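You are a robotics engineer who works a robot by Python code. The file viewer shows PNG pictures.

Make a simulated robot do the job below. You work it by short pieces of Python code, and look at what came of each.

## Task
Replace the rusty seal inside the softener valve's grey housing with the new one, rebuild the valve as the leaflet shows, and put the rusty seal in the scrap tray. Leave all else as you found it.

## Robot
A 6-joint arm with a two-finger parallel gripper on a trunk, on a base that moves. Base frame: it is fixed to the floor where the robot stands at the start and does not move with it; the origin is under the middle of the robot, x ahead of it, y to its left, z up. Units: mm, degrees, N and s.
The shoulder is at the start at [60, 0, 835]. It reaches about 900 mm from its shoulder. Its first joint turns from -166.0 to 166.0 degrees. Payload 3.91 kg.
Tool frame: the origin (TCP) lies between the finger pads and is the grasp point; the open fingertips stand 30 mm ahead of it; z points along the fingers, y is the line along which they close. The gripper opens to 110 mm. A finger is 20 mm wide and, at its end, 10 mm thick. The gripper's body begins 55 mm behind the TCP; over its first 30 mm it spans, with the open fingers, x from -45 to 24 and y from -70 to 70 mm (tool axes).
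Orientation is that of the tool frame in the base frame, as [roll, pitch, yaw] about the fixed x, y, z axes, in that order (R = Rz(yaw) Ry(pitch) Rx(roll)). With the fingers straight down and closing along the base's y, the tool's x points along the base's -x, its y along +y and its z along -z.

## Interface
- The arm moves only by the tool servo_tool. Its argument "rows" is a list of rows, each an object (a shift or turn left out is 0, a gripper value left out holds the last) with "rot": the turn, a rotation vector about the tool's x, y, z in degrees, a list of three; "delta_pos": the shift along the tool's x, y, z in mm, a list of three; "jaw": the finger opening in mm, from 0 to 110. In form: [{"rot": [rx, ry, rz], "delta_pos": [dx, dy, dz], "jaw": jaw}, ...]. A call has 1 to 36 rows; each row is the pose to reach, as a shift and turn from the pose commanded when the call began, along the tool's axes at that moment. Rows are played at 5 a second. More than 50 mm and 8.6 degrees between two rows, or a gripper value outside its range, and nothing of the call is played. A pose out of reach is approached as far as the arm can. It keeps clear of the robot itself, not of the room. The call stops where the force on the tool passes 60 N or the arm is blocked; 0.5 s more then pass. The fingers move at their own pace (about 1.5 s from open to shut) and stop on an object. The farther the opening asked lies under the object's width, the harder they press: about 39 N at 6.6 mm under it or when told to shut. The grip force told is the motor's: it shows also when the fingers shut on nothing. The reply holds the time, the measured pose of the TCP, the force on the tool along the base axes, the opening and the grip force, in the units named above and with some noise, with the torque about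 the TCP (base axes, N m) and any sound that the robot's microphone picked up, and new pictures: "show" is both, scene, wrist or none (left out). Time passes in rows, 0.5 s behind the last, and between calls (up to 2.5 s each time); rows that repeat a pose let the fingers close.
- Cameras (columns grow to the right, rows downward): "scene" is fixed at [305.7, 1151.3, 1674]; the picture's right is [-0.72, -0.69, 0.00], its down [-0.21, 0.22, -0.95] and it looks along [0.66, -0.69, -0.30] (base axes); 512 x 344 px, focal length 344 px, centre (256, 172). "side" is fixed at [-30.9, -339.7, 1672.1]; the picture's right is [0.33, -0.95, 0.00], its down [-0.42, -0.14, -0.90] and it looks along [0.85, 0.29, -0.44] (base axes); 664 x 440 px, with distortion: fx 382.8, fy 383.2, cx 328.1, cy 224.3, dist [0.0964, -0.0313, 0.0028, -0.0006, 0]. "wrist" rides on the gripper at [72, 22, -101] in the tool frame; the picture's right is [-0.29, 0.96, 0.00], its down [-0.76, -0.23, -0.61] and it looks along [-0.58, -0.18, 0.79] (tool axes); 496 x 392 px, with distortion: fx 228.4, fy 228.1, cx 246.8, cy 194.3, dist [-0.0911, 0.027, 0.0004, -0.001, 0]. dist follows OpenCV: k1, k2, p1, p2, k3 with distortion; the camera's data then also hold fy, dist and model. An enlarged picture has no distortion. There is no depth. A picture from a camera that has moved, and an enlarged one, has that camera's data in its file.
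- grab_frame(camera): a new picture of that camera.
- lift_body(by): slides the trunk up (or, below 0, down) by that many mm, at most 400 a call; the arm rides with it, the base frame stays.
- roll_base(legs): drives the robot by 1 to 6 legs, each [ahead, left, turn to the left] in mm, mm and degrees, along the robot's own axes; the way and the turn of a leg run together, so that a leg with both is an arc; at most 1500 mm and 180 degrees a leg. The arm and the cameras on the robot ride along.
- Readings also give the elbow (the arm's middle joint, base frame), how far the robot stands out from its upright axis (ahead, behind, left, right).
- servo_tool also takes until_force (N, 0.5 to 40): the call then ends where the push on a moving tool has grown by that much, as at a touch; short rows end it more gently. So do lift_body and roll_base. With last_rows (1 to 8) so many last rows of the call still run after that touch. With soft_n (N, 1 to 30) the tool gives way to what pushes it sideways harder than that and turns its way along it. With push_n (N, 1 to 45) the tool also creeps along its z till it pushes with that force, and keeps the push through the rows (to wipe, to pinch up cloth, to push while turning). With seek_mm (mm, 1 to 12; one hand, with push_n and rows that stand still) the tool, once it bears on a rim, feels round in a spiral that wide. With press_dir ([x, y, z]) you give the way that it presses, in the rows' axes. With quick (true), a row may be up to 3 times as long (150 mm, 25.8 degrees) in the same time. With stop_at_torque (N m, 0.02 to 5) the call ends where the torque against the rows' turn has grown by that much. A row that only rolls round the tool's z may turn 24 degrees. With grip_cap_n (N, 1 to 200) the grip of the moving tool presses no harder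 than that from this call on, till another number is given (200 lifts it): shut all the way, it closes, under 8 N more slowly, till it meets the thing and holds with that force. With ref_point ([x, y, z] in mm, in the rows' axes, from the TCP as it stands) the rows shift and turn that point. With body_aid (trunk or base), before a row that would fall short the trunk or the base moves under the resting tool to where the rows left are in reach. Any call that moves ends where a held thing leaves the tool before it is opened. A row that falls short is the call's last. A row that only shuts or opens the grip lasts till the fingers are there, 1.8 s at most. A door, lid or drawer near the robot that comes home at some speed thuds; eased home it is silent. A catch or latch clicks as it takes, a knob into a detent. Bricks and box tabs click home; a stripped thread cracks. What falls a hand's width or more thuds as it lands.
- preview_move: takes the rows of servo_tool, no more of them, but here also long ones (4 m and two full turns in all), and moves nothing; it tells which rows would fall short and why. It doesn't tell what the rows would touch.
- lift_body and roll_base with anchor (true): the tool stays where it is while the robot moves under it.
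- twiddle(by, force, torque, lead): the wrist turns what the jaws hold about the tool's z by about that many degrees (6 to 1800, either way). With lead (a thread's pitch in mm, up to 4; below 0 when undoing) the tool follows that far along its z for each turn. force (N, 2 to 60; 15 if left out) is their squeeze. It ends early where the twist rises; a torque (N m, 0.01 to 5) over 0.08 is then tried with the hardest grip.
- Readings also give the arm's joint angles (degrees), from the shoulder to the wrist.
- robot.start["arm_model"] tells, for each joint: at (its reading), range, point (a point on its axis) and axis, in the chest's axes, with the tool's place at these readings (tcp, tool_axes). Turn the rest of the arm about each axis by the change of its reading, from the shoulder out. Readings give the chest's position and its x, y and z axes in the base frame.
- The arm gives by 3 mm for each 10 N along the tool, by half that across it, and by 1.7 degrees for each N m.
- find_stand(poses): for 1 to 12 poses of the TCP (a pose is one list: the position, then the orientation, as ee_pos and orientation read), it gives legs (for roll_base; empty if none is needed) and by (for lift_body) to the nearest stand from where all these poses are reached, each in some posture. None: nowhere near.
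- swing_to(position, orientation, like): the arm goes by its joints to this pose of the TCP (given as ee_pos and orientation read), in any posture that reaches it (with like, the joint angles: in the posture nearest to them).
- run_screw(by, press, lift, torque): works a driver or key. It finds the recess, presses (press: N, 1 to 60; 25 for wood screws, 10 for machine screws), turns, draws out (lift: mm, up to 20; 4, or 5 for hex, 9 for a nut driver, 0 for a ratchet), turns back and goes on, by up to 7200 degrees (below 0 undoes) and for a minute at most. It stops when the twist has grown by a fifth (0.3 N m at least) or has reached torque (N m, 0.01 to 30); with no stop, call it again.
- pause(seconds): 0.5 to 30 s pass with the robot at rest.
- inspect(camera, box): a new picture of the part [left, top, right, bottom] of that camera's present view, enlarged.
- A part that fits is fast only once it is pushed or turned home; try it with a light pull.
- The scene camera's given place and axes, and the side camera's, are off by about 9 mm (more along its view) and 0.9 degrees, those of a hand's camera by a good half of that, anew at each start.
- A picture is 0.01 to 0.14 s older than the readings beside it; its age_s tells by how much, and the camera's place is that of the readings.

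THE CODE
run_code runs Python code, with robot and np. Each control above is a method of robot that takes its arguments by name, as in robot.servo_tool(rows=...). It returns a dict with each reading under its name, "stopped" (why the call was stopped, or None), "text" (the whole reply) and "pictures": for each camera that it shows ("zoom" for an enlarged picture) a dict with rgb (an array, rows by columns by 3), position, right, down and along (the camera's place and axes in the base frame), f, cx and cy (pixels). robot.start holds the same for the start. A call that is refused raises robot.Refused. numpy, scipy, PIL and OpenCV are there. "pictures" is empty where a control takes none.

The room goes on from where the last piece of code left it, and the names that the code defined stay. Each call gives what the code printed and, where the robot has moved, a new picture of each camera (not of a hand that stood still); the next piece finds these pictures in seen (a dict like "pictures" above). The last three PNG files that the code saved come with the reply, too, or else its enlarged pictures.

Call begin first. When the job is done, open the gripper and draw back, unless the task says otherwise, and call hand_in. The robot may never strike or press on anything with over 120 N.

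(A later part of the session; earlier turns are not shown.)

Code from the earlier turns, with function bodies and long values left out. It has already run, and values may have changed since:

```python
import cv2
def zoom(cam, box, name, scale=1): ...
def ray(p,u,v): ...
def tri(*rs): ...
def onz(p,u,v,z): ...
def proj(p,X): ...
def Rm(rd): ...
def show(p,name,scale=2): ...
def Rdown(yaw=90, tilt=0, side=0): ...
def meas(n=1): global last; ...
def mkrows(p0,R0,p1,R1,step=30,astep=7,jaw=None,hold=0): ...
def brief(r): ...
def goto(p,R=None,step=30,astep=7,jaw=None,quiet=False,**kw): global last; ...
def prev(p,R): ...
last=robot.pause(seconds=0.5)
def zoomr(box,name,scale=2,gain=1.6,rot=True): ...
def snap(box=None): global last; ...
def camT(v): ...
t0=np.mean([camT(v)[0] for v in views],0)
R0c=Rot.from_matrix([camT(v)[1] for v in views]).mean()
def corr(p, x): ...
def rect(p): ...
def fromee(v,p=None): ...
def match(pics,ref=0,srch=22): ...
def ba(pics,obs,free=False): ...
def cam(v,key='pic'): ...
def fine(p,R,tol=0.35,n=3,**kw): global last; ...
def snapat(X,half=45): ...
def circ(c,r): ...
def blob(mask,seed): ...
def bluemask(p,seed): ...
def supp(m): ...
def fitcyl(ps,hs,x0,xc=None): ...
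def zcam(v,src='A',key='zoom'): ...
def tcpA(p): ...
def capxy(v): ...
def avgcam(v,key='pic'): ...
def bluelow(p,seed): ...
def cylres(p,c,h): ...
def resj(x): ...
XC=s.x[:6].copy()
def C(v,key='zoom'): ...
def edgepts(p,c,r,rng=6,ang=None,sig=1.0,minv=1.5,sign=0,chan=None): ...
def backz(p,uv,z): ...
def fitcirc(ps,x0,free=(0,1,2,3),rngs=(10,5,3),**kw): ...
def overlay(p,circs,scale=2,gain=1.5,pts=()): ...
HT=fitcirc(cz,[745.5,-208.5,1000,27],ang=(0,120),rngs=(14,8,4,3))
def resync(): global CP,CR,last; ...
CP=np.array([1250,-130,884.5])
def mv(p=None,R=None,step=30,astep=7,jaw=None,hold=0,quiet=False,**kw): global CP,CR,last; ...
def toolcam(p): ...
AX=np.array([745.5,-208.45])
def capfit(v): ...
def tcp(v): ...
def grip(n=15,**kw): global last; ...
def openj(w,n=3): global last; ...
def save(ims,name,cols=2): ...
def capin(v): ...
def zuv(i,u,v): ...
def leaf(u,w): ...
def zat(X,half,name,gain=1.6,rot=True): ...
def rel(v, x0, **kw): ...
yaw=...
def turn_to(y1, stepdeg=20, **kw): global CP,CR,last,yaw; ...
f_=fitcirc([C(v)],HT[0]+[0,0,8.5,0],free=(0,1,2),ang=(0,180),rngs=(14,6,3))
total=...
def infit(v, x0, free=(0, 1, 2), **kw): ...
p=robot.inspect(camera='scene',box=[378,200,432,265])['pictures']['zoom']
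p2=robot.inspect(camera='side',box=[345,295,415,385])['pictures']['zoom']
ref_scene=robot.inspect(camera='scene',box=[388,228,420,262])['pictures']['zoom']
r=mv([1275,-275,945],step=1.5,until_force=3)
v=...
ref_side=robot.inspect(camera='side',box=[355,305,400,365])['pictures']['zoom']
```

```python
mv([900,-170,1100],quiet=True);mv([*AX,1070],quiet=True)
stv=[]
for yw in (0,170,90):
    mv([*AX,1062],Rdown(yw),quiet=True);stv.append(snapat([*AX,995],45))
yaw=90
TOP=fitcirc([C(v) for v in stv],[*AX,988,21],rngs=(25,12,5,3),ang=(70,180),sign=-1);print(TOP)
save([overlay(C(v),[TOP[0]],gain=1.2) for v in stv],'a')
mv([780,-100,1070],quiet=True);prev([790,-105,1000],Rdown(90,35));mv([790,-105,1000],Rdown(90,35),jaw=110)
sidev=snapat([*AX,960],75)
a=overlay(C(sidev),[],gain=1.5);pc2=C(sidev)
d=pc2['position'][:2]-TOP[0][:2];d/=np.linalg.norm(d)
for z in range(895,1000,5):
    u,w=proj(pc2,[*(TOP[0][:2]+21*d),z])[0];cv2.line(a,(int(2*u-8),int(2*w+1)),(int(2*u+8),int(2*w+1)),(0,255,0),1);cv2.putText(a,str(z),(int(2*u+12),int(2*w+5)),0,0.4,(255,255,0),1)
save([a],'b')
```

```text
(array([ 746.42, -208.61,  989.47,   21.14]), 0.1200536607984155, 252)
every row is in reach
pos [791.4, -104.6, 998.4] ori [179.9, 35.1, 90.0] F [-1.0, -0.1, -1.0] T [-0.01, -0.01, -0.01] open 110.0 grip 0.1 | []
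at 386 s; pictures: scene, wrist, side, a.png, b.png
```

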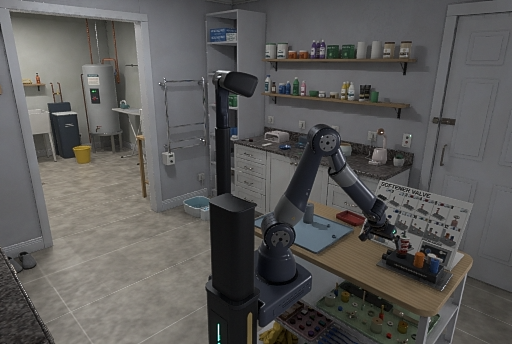

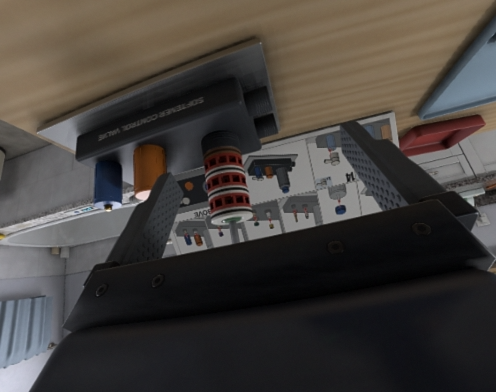

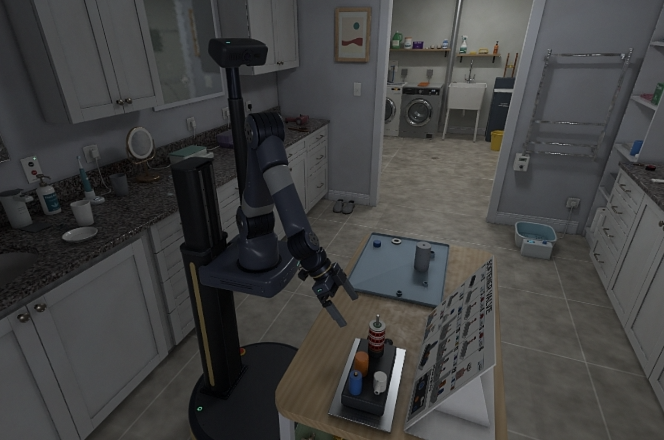

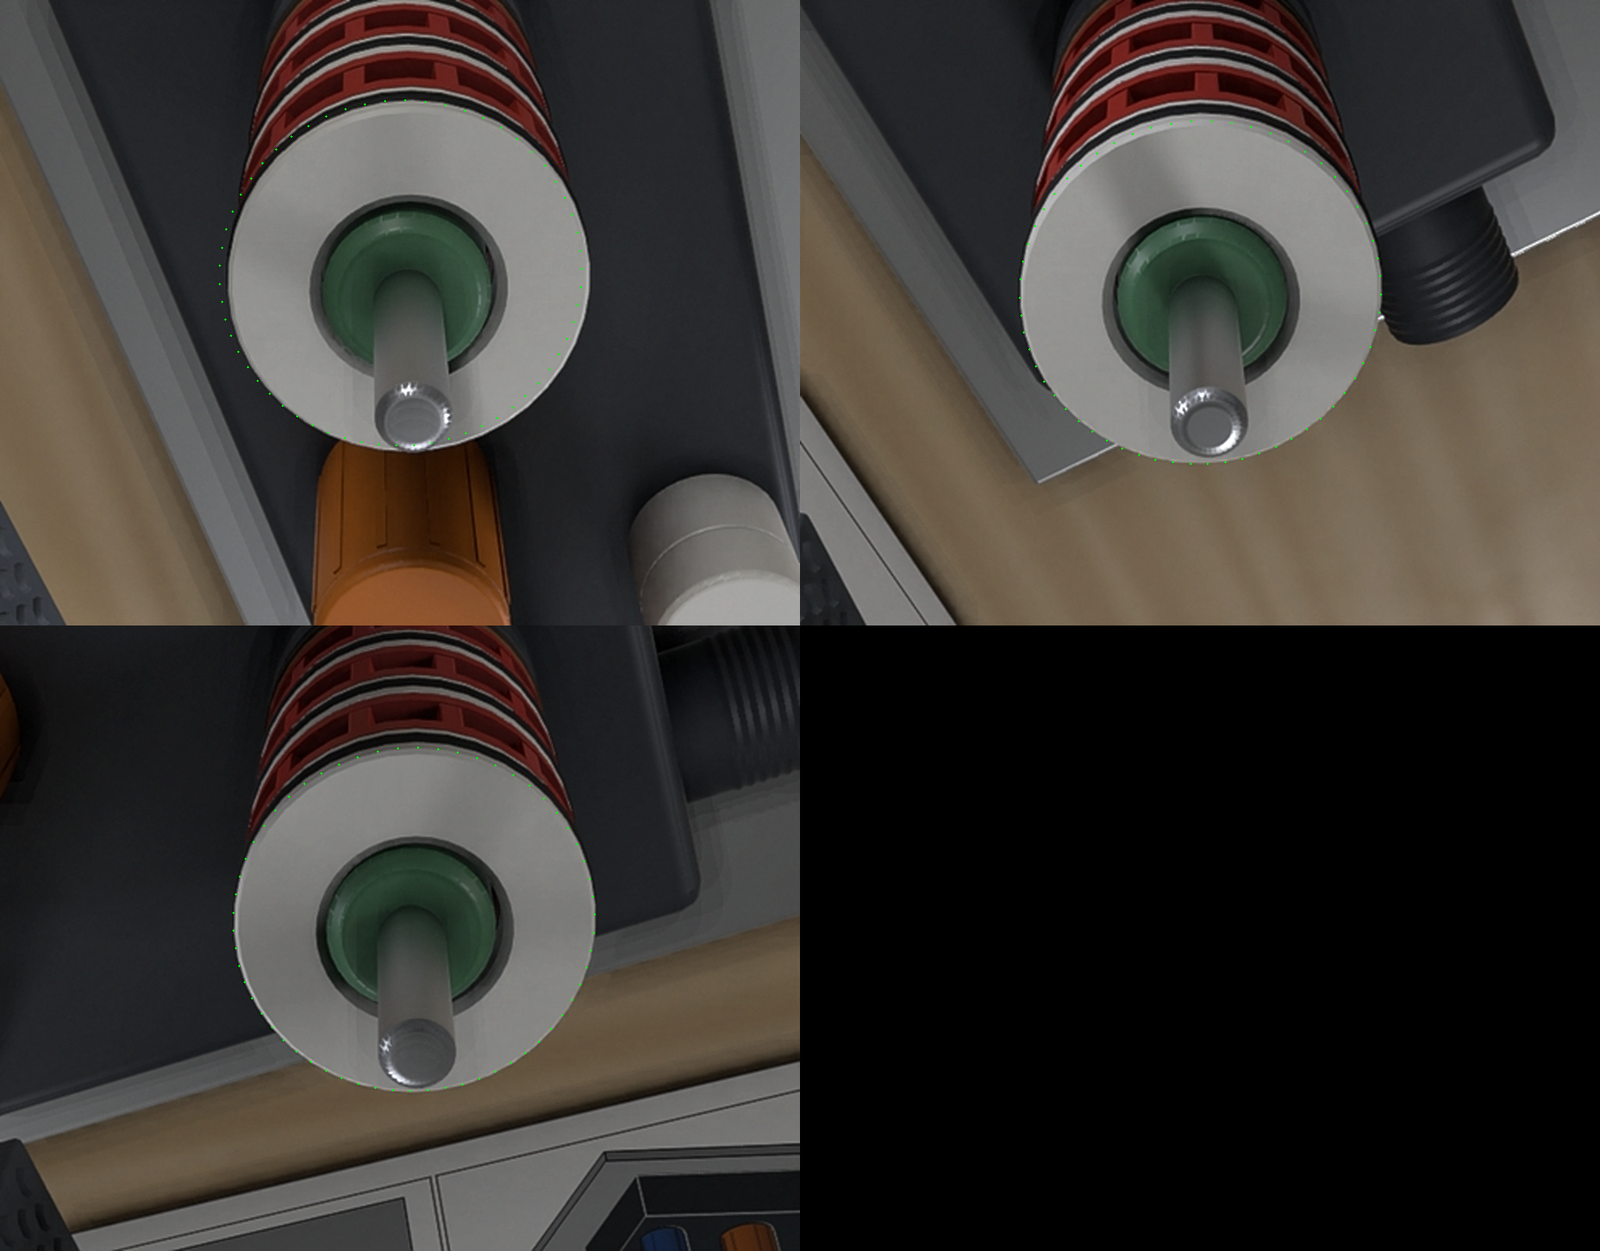

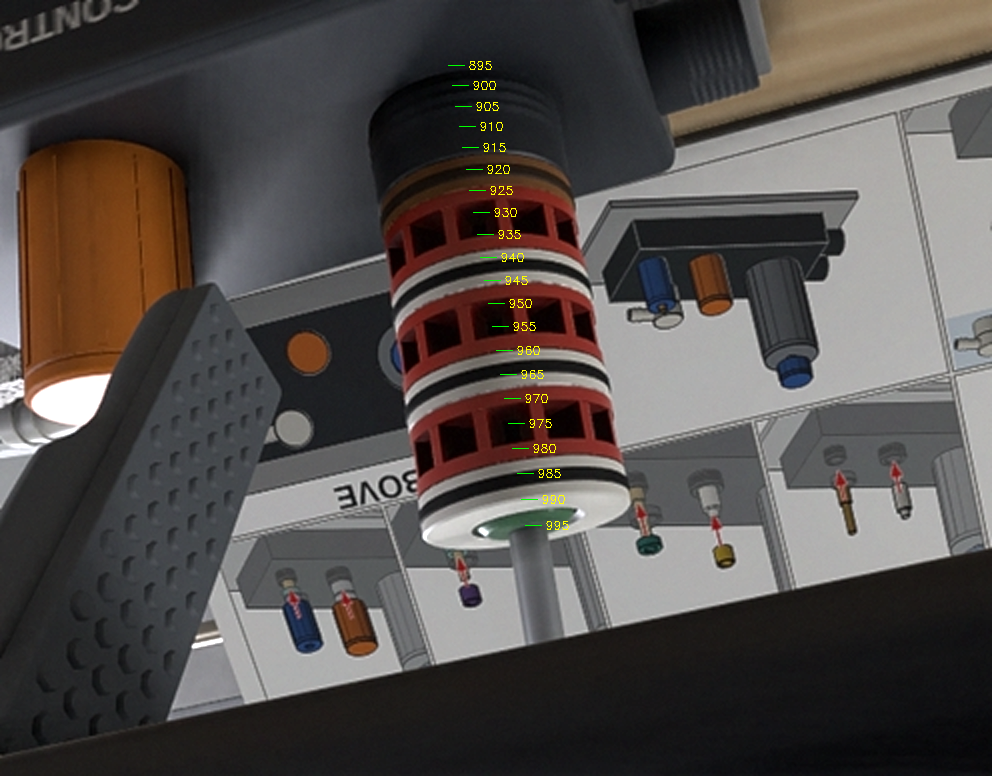

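```python
mv([780,-100,1070],Rdown(90),quiet=True,jaw=56)
AXC=np.array([745.7,-208.1]);AX=np.array([746.3,-208.6])
mv([*AXC,1065],quiet=True)
mv([*AXC,1014.3],step=5,until_force=4)
def ringfit(v,z,r=21.0,**kw):
    f_,p=infit(v,[0,0,z,r],free=(0,1),ang=(120,180),rngs=(20,8),sign=-1,**kw)
    f_,p=infit(v,f_[0],free=(0,1),ang=(60,180),rngs=(8,4),sign=-1,**kw)
    f3,p=infit(v,f_[0],free=(0,1,2),ang=(60,180),rngs=(4,3),sign=-1,**kw)
    return f_[0],f3[0],p
v=snapat(CP-[0,0,24],50);f2,f3,p=ringfit(v,989.5-tcp(v)[0][2]);print(f2,f3,tcp(v)[0])
save([overlay(p,[f2],gain=1.2)],'a')
```

```text
pos [745.6, -208.3, 1013.2] ori [179.7, 0.1, 90.0] F [-0.6, -0.7, -0.5] T [0.02, 0.03, 0.02] open 56.2 grip 0.1 | []
[ -0.45  -0.72 -23.96  21.  ] [ -0.57  -1.59 -25.04  21.  ] [ 745.71 -207.71 1013.46]
at 393 s; pictures: scene, wrist, side, a.png
```

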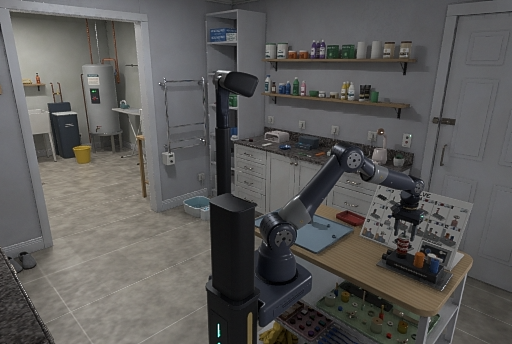

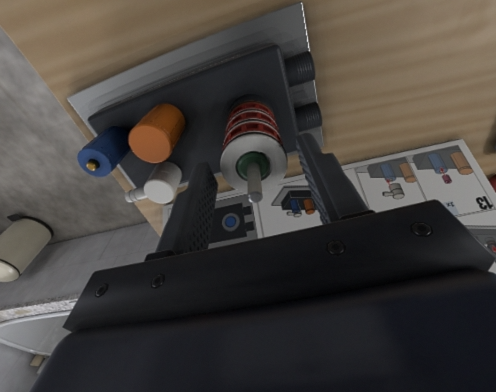

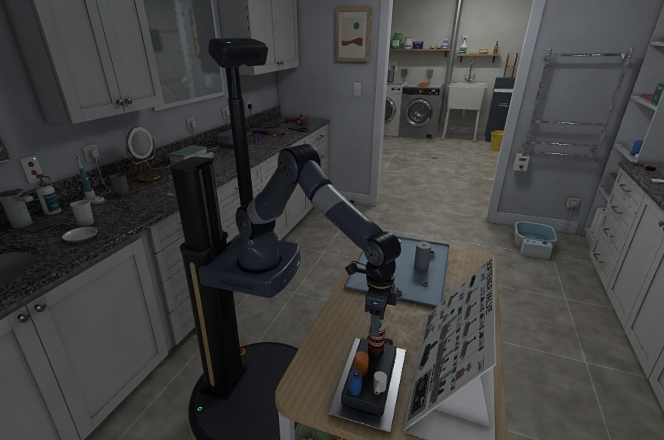

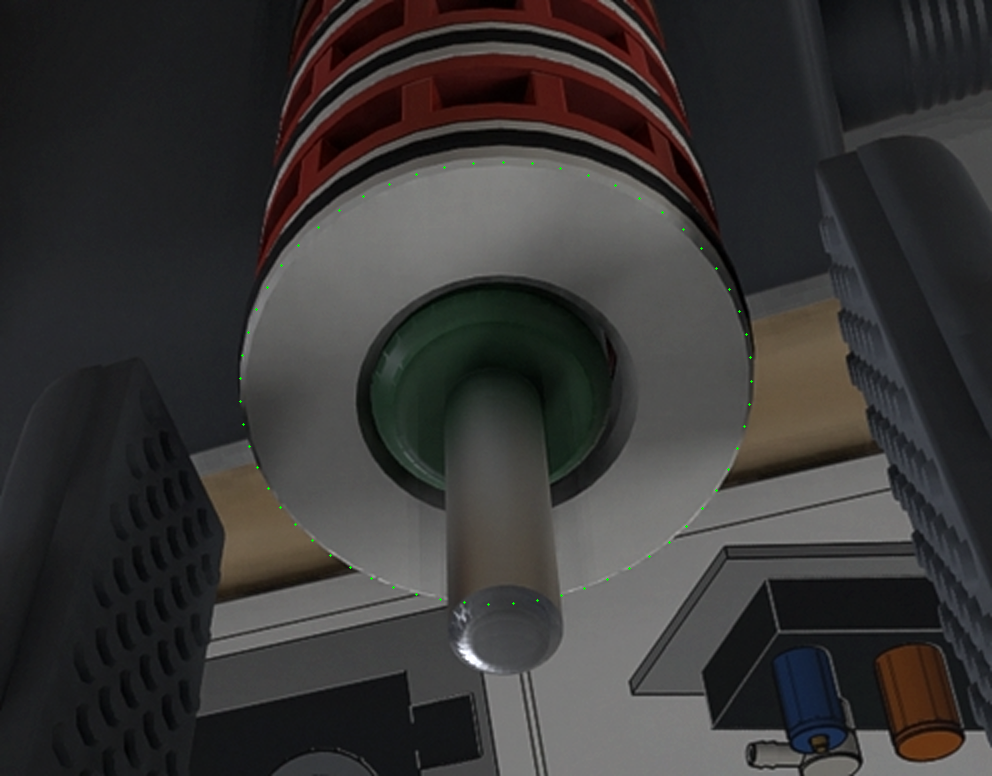

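```python
AXC=AXC+[-0.5,-0.5]
mv([*AXC,1014.3],jaw=47,hold=2,quiet=True);grip(12)
v=snapat(CP-[0,0,24],50);print(ringfit(v,-24)[:2],tcp(v)[0])
def sidez(box=[355,305,400,365]): return robot.inspect(camera='side',box=box)['pictures']['zoom']
def scenez(box=[385,222,423,262]): return robot.inspect(camera='scene',box=box)['pictures']['zoom']
s0=scenez()
r=mv(CP+[0,0,14],step=1.5,until_force=5)
v=snapat(CP-[0,0,24],50);f2,f3,p=ringfit(v,-24);print(f2,f3)
save([overlay(s0,[]),overlay(scenez(),[]),overlay(p,[f2],gain=1.2)],'a')
```

```text
pos [745.6, -208.2, 1013.1] ori [179.8, 0.1, 90.0] F [0.5, 0.5, -0.5] T [-0.04, -0.01, 0.02] open 42.1 grip 10.4 | ['mean force: [-0.04, 0.14, 0.39]']
(array([ -0.1 ,  -0.74, -24.  ,  21.  ]), array([ -0.18,  -1.47, -24.89,  21.  ])) [ 745.49 -208.22 1013.44]
pos [746.4, -208.1, 1027.7] ori [179.8, 0.1, 90.0] F [0.5, 0.1, -0.2] T [0.0, 0.0, 0.01] open 42.1 grip 10.6 | []
[ -0.01  -0.7  -24.    21.  ] [ -0.16  -1.59 -25.13  21.  ]
at 399 s; pictures: scene, wrist, side, a.png
```

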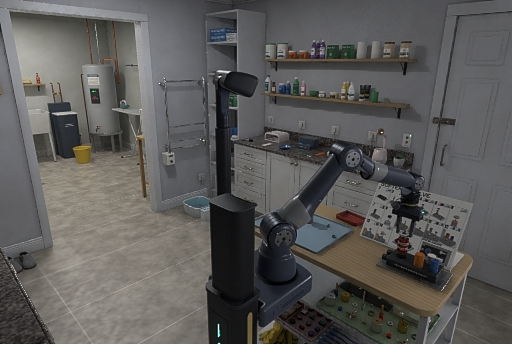

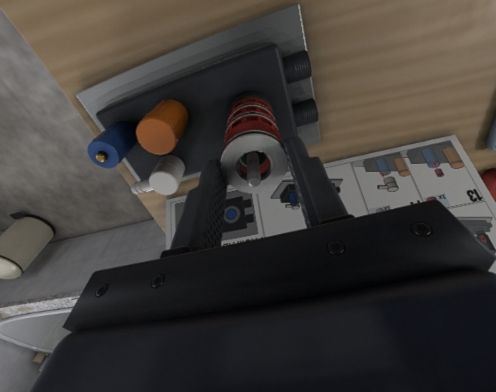

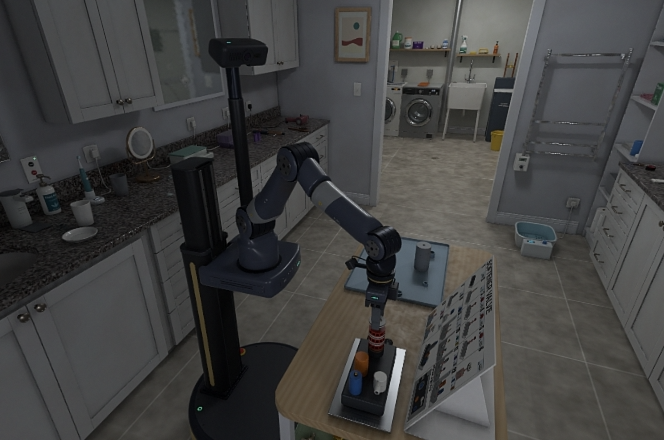

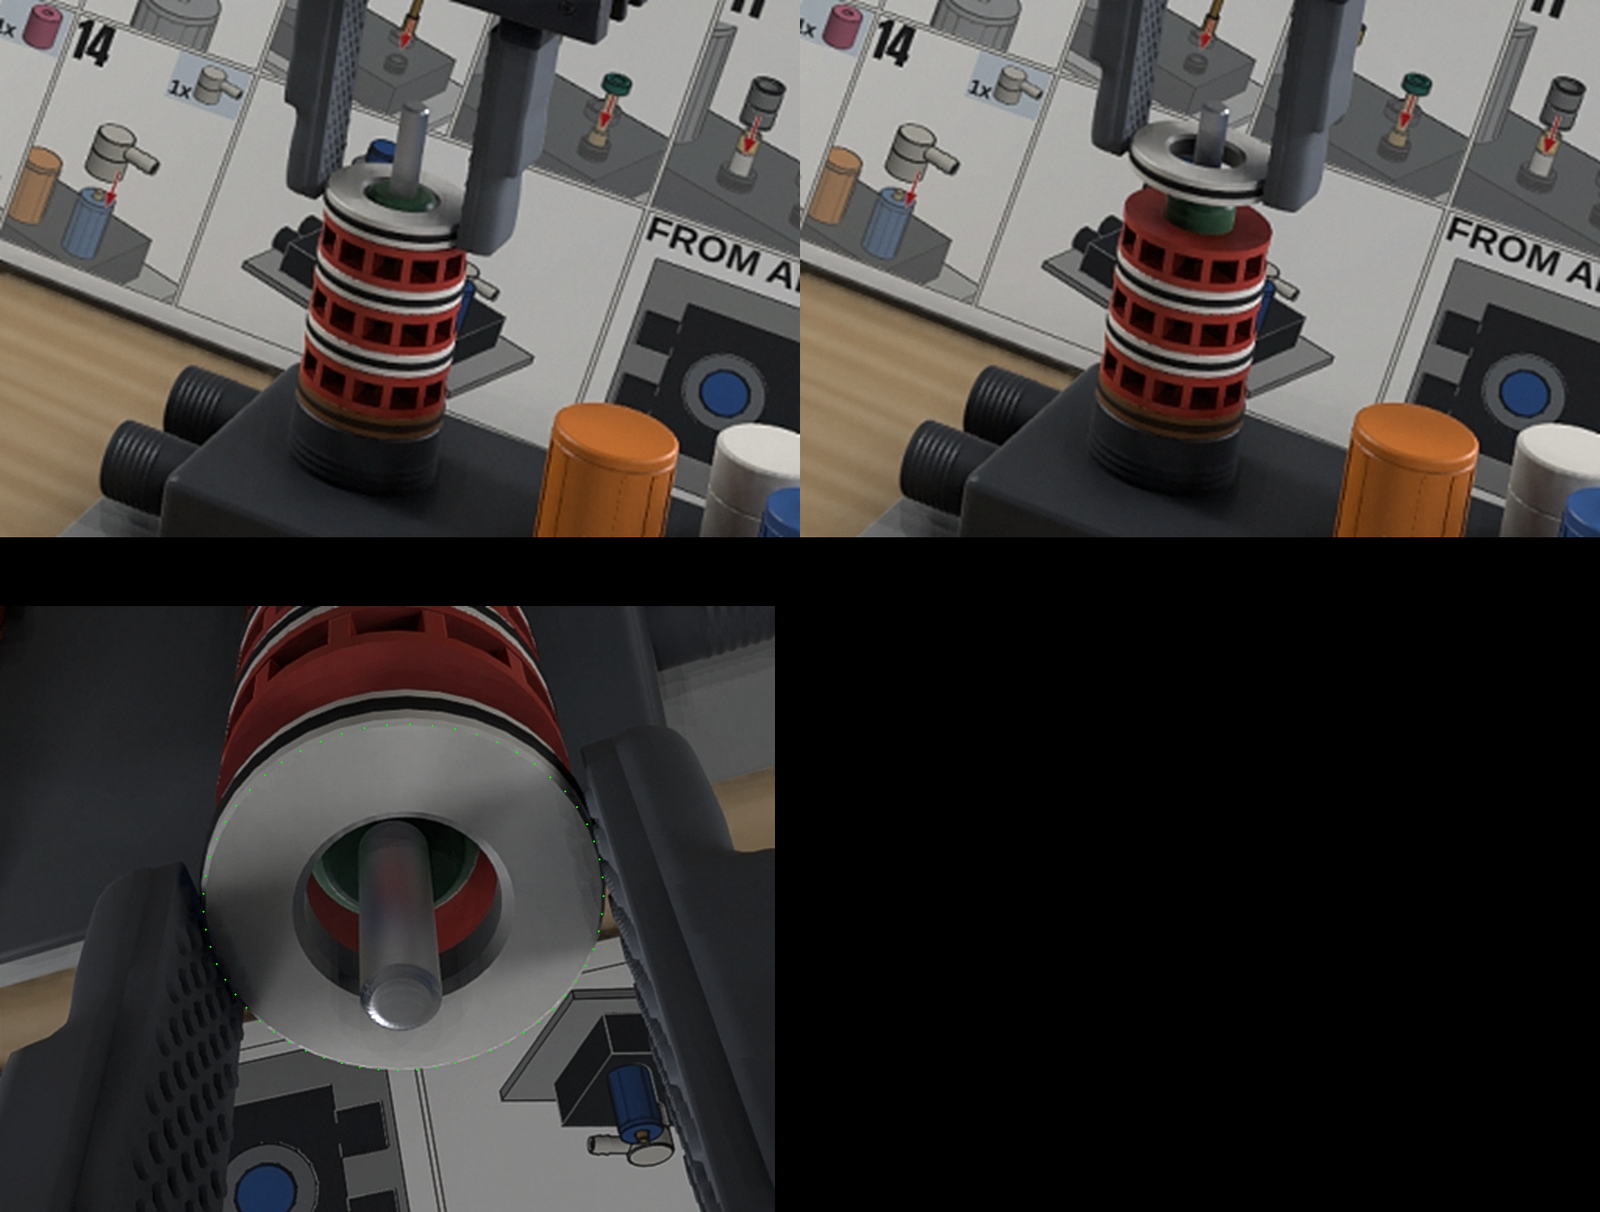

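```python
slots={}
def lay(name,xy,zc,r_=21.0,ztop=-24,R=None):
    mv([*CP[:2],1066],step=5,until_force=4,quiet=True)
    if last['stopped']:return
    mv([900,-150,1066],quiet=True);mv([*xy,990],quiet=True);mv([*xy,zc+7],step=20,quiet=True)
    r=mv([*xy,zc-5],step=1.2,until_force=2.5)
    slots[name]=CP.copy();print(name,CP)
    if not r['stopped']:print('no touch');return
    openj(56);v=snapat(CP-[0,0,22],50);mv(CP+[0,0,70],step=15,quiet=True);return v
def tostack(z):
    mv([*CP[:2],max(CP[2],1000)],quiet=True);mv([900,-150,1066],quiet=True);mv([*AXC,1066],Rdown(90),quiet=True,jaw=56)
    return mv([*AXC,z],step=5,until_force=4)
v1=lay('R1',(1310,-75),886.5)
tostack(1001.8)
v=snapat(CP-[0,0,20],50)
red=lambda a:a[...,0]-0.5*(a[...,1]+a[...,2])
f2,f3,p=ringfit(v,981.7-tcp(v)[0][2],chan=red);print(f2,f3,tcp(v)[0])
save([overlay(C(v1),[],gain=1.1),overlay(p,[f2],gain=1.4)],'a')
```

```text
pos [1310.5, -74.4, 885.1] ori [-180.0, 0.1, 90.0] F [0.1, 0.2, -0.3] T [0.03, -0.04, 0.01] open 42.1 grip 10.1 | ["stopped in row 9: the force on the tool changed by as much as was asked; the commanded pose now lies on the row's line, as far along as the tool got"]
R1 [1310.   -75.   885.1]
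pos [1310.2, -74.5, 884.6] ori [-180.0, 0.1, 90.0] F [-0.2, -0.4, -0.3] T [0.01, 0.02, 0.01] open 55.8 grip 0.1 | ['mean force: [-0.08, 0.12, 0.16]']
pos [746.0, -209.0, 1001.6] ori [-180.0, 0.0, 90.0] F [1.2, -0.4, 0.8] T [0.03, 0.02, -0.02] open 55.8 grip 0.0 | []
[  0.19  -0.03 -19.45  21.  ] [  0.33   0.71 -18.58  21.  ] [ 745.84 -209.19 1001.15]
at 423 s; pictures: scene, wrist, side, a.png
```

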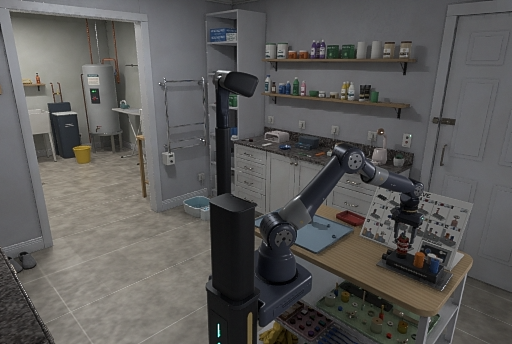

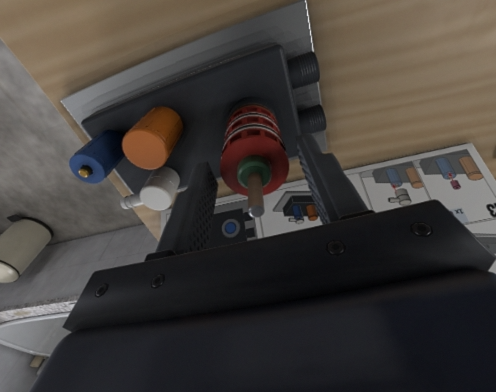

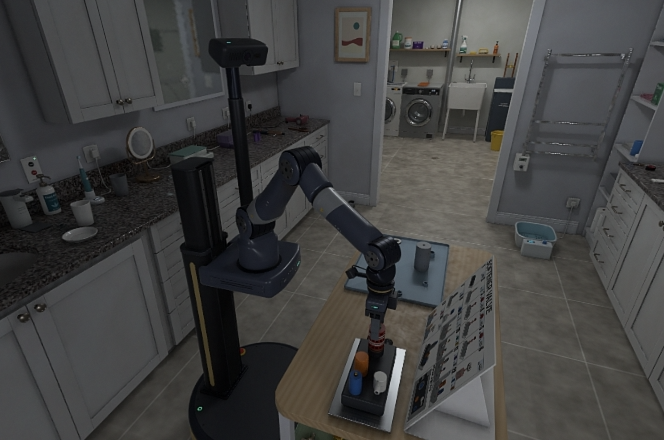

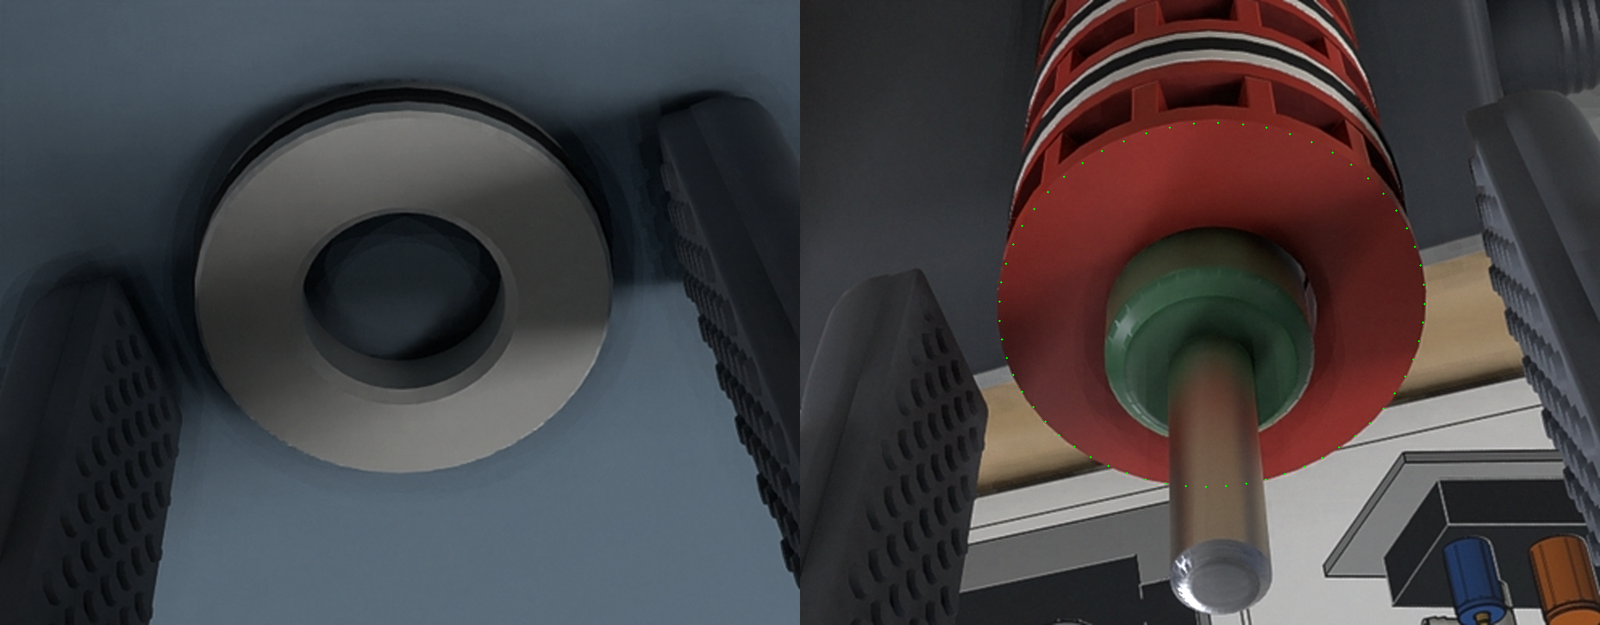

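```python
def takeoff(ztop,chan=None,up=14):
    mv(jaw=47,hold=2,quiet=True);grip(12)
    r=mv(CP+[0,0,up],step=1.5,until_force=5)
    v=snapat(CP+[0,0,ztop],50);f2,f3,p=ringfit(v,ztop,chan=chan);print('in hand',f2,f3)
    return overlay(p,[f2],gain=1.3),overlay(scenez(),[]),r
i1,i2,r=takeoff(-19.4,red)
if not r['stopped']:
    v1=lay('R2',(1310,-140),887.8)
    tostack(993.3)
    v=snapat(CP-[0,0,24],50);f2,f3,p=ringfit(v,967.8-tcp(v)[0][2]);print(f2,f3,tcp(v)[0])
    save([i1,i2,overlay(C(v1),[],gain=1.1),overlay(p,[f2],gain=1.4)],'a')
```

```text
pos [746.5, -208.8, 1001.8] ori [179.8, -0.3, 90.1] F [0.5, -0.7, 0.3] T [0.02, -0.01, 0.0] open 41.8 grip 10.2 | ['mean force: [0.03, -0.06, 0.14]']
pos [746.3, -209.8, 1016.0] ori [179.8, -0.3, 90.1] F [0.1, -0.9, 0.1] T [-0.02, 0.0, -0.02] open 41.8 grip 10.3 | []
in hand [  0.14   0.83 -19.4   21.  ] [  0.2    1.04 -19.14  21.  ]
pos [1312.6, -141.1, 887.6] ori [179.8, 0.2, 90.0] F [0.2, -0.7, 0.5] T [0.01, 0.01, 0.0] open 41.8 grip 10.6 | ["stopped in row 9: the force on the tool changed by as much as was asked; the commanded pose now lies on the row's line, as far along as the tool got"]
R2 [1310.  -140.   887.6]
pos [1312.1, -140.4, 888.2] ori [179.9, 0.1, 90.0] F [0.0, -0.4, 0.2] T [-0.02, 0.03, 0.03] open 56.1 grip 0.0 | ['mean force: [-0.05, 0.21, 0.11]']
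pos [747.2, -209.0, 993.6] ori [179.8, 0.1, 90.0] F [-0.7, 0.5, -0.3] T [-0.02, 0.01, -0.03] open 56.1 grip 0.1 | []
[ -0.19  -0.4  -25.94  21.  ] [ -0.13  -0.2  -25.69  21.  ] [ 746.26 -208.95  993.74]
at 454 s; pictures: scene, wrist, side, a.png
```

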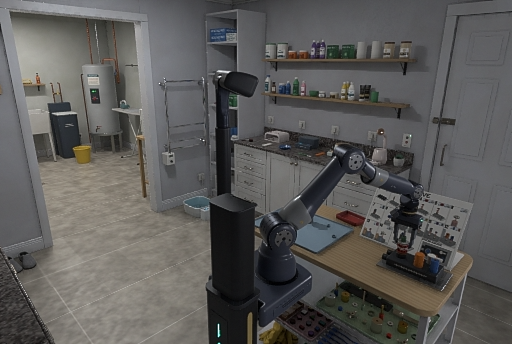

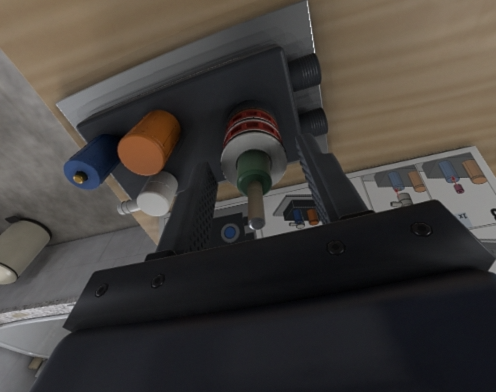

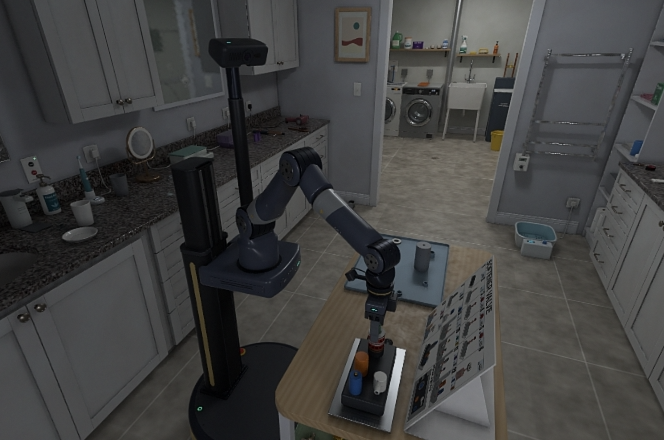

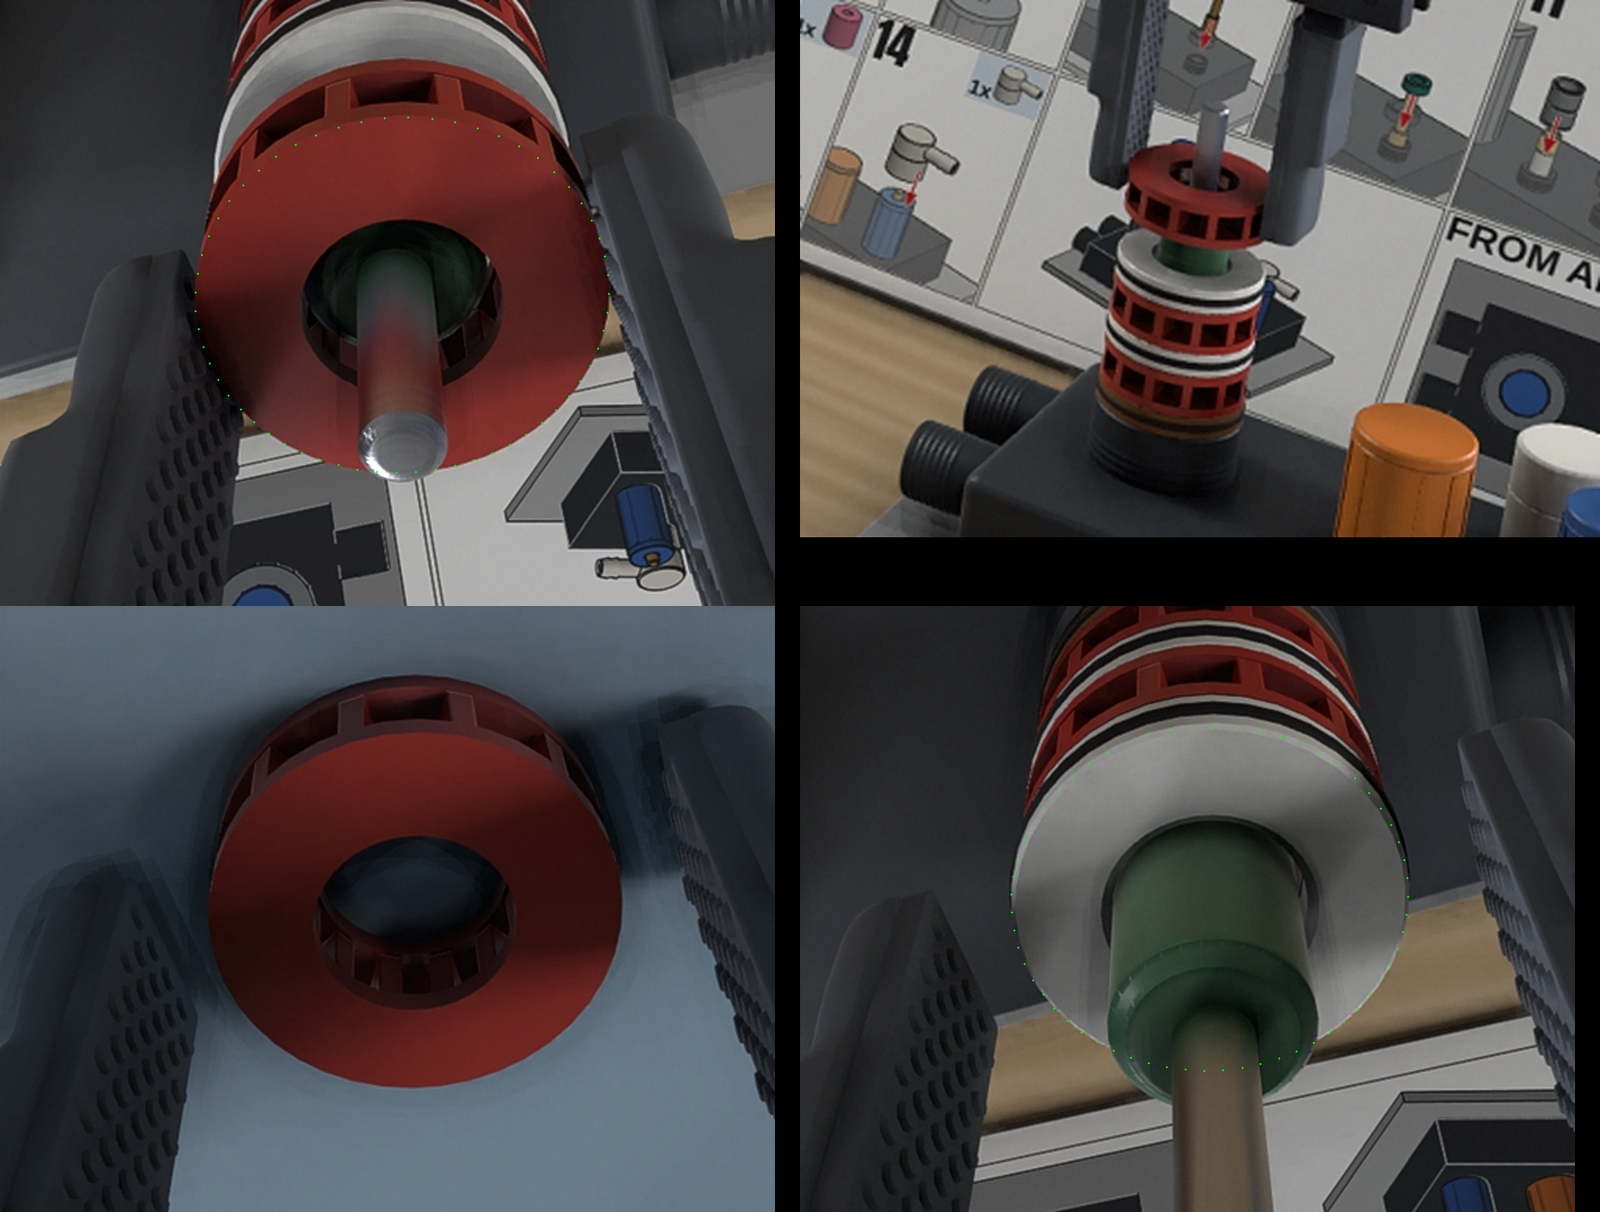

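```python
mv(CP+[0,0,-1.2],quiet=True)
i1,i2,r=takeoff(-24.5,None,up=30)
if not r['stopped']:
    v1=lay('R3',(1220,-75),886)
    tostack(980)
    v=snapat(CP-[0,0,20],50);f2,f3,p=ringfit(v,960-tcp(v)[0][2],chan=red);print(f2,f3,tcp(v)[0])
    save([i1,i2,overlay(C(v1),[],gain=1.1),overlay(p,[f2],gain=1.4)],'a')
```

```text
pos [744.9, -209.1, 992.1] ori [180.0, 0.0, 90.1] F [-0.3, 0.0, 0.7] T [0.0, -0.01, 0.02] open 42.0 grip 10.7 | ['mean force: [-0.05, 0.04, -0.2]']
pos [746.0, -209.4, 1021.8] ori [180.0, 0.0, 90.1] F [0.7, -0.6, -0.1] T [0.0, 0.0, 0.04] open 42.0 grip 10.0 | []
in hand [  0.03  -0.2  -24.5   21.  ] [ -0.17  -1.59 -26.29  21.  ]
pos [1219.9, -74.2, 886.7] ori [-179.9, 0.0, 90.1] F [0.3, 0.7, -1.3] T [0.01, 0.0, -0.02] open 42.0 grip 10.5 | ["stopped in row 7: the force on the tool changed by as much as was asked; the commanded pose now lies on the row's line, as far along as the tool got"]
R3 [1220.   -75.   886.7]
pos [1220.2, -74.9, 887.2] ori [-179.9, 0.0, 90.1] F [0.8, -0.5, -1.4] T [0.04, 0.02, 0.02] open 55.7 grip 0.1 | ['mean force: [0.08, 0.06, -0.06]']
pos [744.9, -209.9, 979.6] ori [180.0, -0.1, 90.1] F [-0.5, -1.0, -0.2] T [-0.01, 0.0, 0.01] open 55.7 grip 0.1 | []
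[  0.41  -0.33 -20.68  21.  ] [  0.65   0.75 -19.44  21.  ] [ 744.79 -209.98  980.68]
at 487 s; pictures: scene, wrist, side, a.png
```

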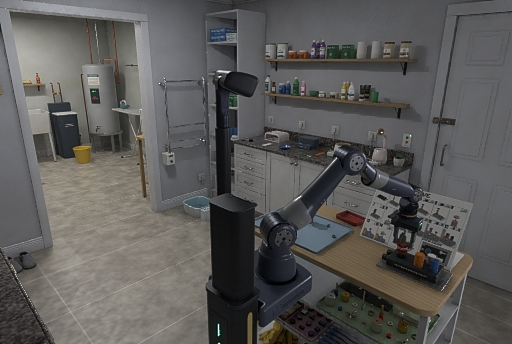

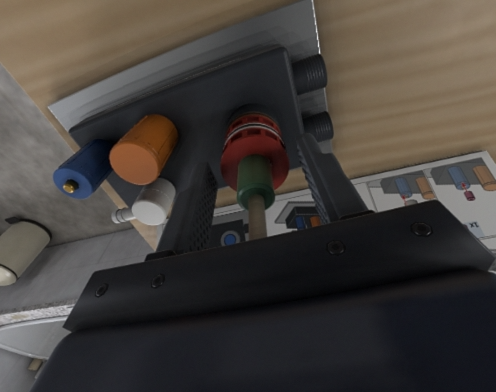

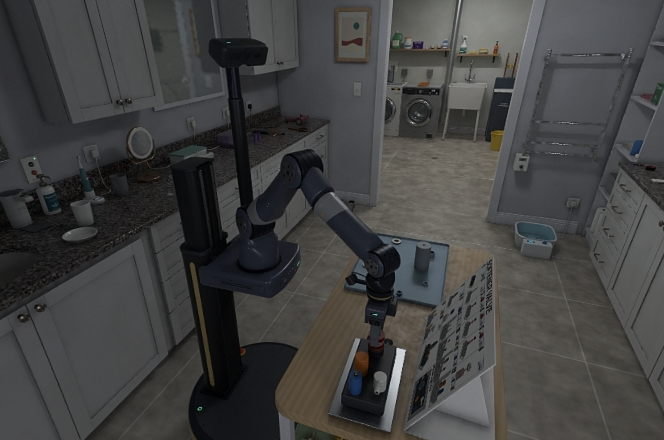

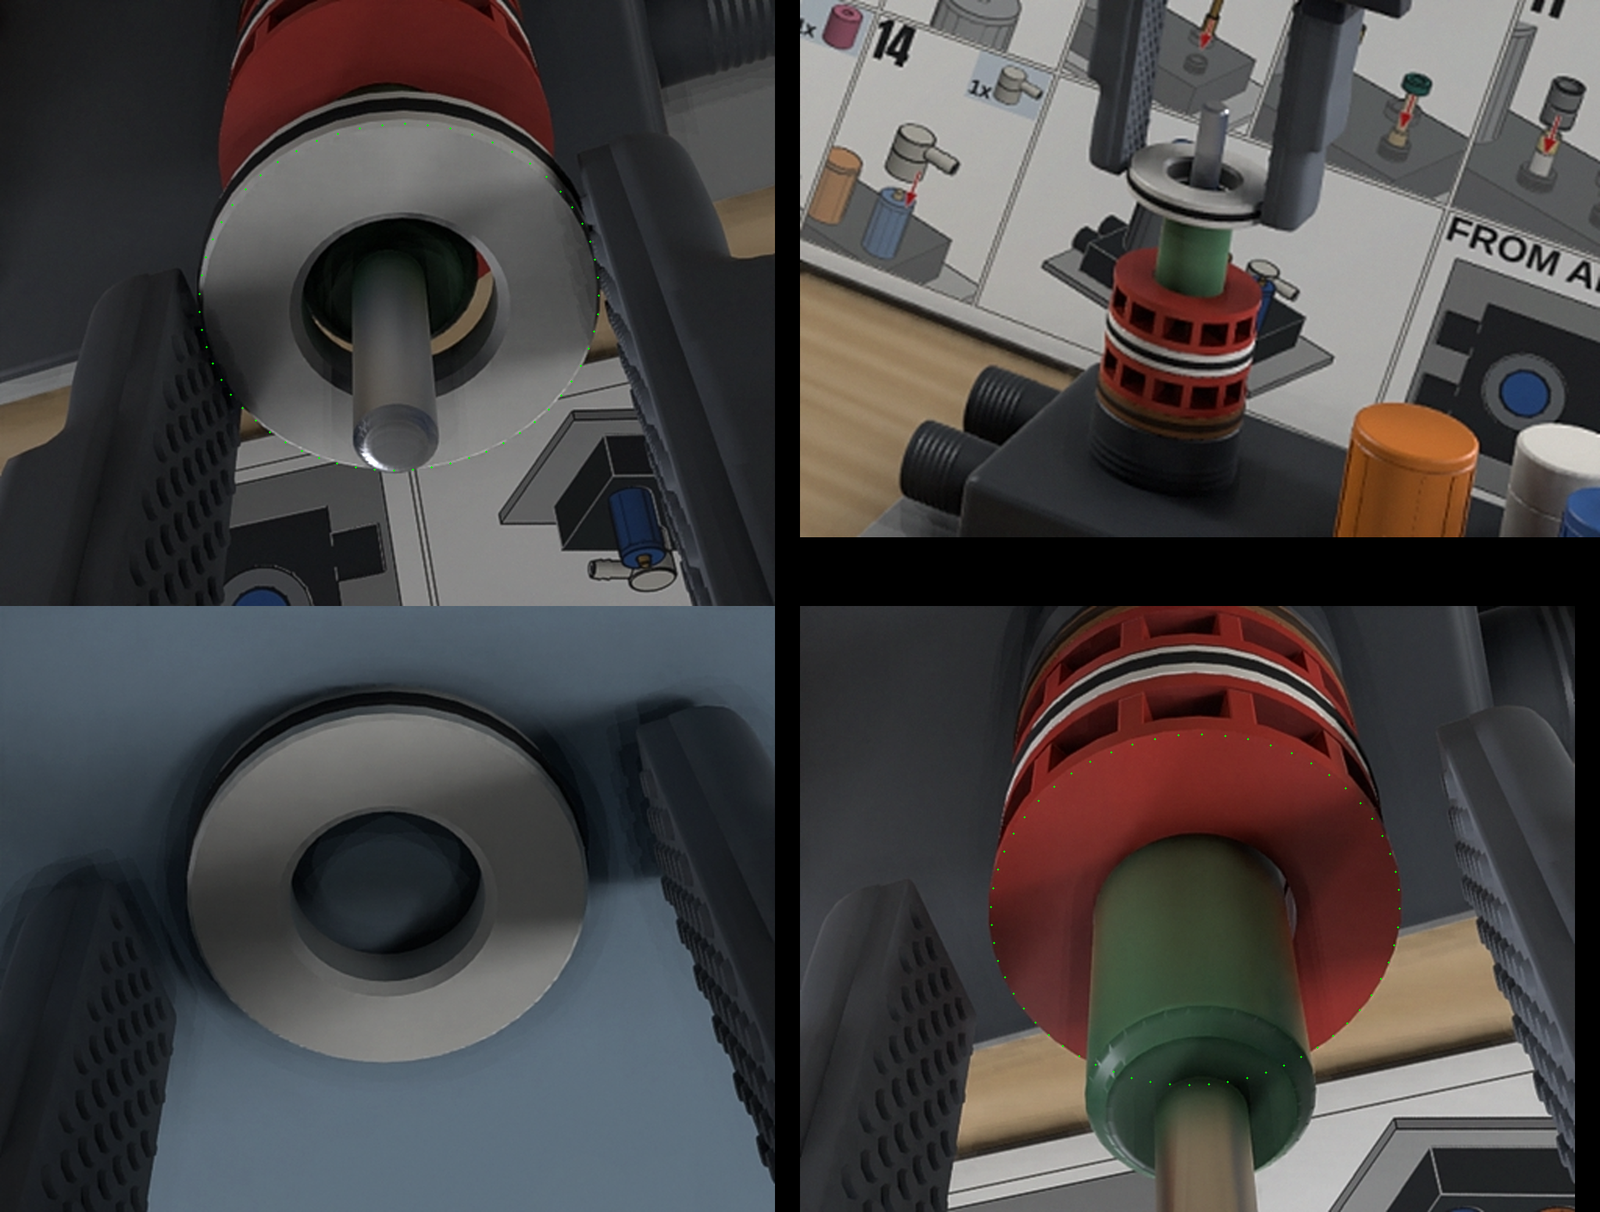

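```python
i1,i2,r=takeoff(-20,red,up=45)
if not r['stopped']:
    v1=lay('R4',(1220,-140),888)
    tostack(980)
    r=mv([*AXC,970.4],step=1,until_force=3)
    v=snapat(CP-[0,0,24],50);f2,f3,p=ringfit(v,946-tcp(v)[0][2]);print(f2,f3,tcp(v)[0])
    save([i1,i2,overlay(scenez(),[],gain=1.5),overlay(p,[f2],gain=1.4)],'a')
```

```text
pos [744.8, -209.8, 980.1] ori [179.8, 0.0, 90.1] F [-0.4, -1.4, 1.9] T [-0.04, 0.0, -0.02] open 42.1 grip 10.6 | ['mean force: [-0.62, 0.03, 1.72]']
pos [744.8, -209.7, 1025.5] ori [179.8, 0.0, 90.1] F [0.8, -0.3, 0.8] T [0.0, 0.02, -0.02] open 42.1 grip 10.0 | []
in hand [  0.17   0.02 -20.    21.  ] [  0.2    0.17 -19.81  21.  ]
pos [1221.1, -140.0, 887.8] ori [179.9, 0.0, 89.9] F [-0.5, -0.7, 0.1] T [-0.01, -0.01, -0.04] open 42.1 grip 10.7 | ["stopped in row 7: the force on the tool changed by as much as was asked; the commanded pose now lies on the row's line, as far along as the tool got"]
R4 [1220.  -140.   887.8]
pos [1221.3, -140.0, 888.0] ori [-180.0, 0.0, 89.9] F [0.3, 0.6, 0.0] T [0.03, 0.01, 0.02] open 55.9 grip 0.0 | ['mean force: [0.05, 0.06, 0.02]']
pos [745.1, -209.4, 979.3] ori [179.9, 0.0, 89.9] F [0.2, 0.8, 0.9] T [0.0, 0.02, 0.01] open 55.9 grip 0.1 | []
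pos [746.0, -208.3, 970.2] ori [179.9, 0.0, 89.9] F [-0.4, 0.0, -0.4] T [0.03, -0.04, -0.03] open 55.9 grip 0.1 | []
[ -0.63  -1.17 -24.8   21.  ] [ -0.74  -1.77 -25.47  21.  ] [ 746.03 -208.45  970.8 ]
at 523 s; pictures: scene, wrist, side, a.png
```

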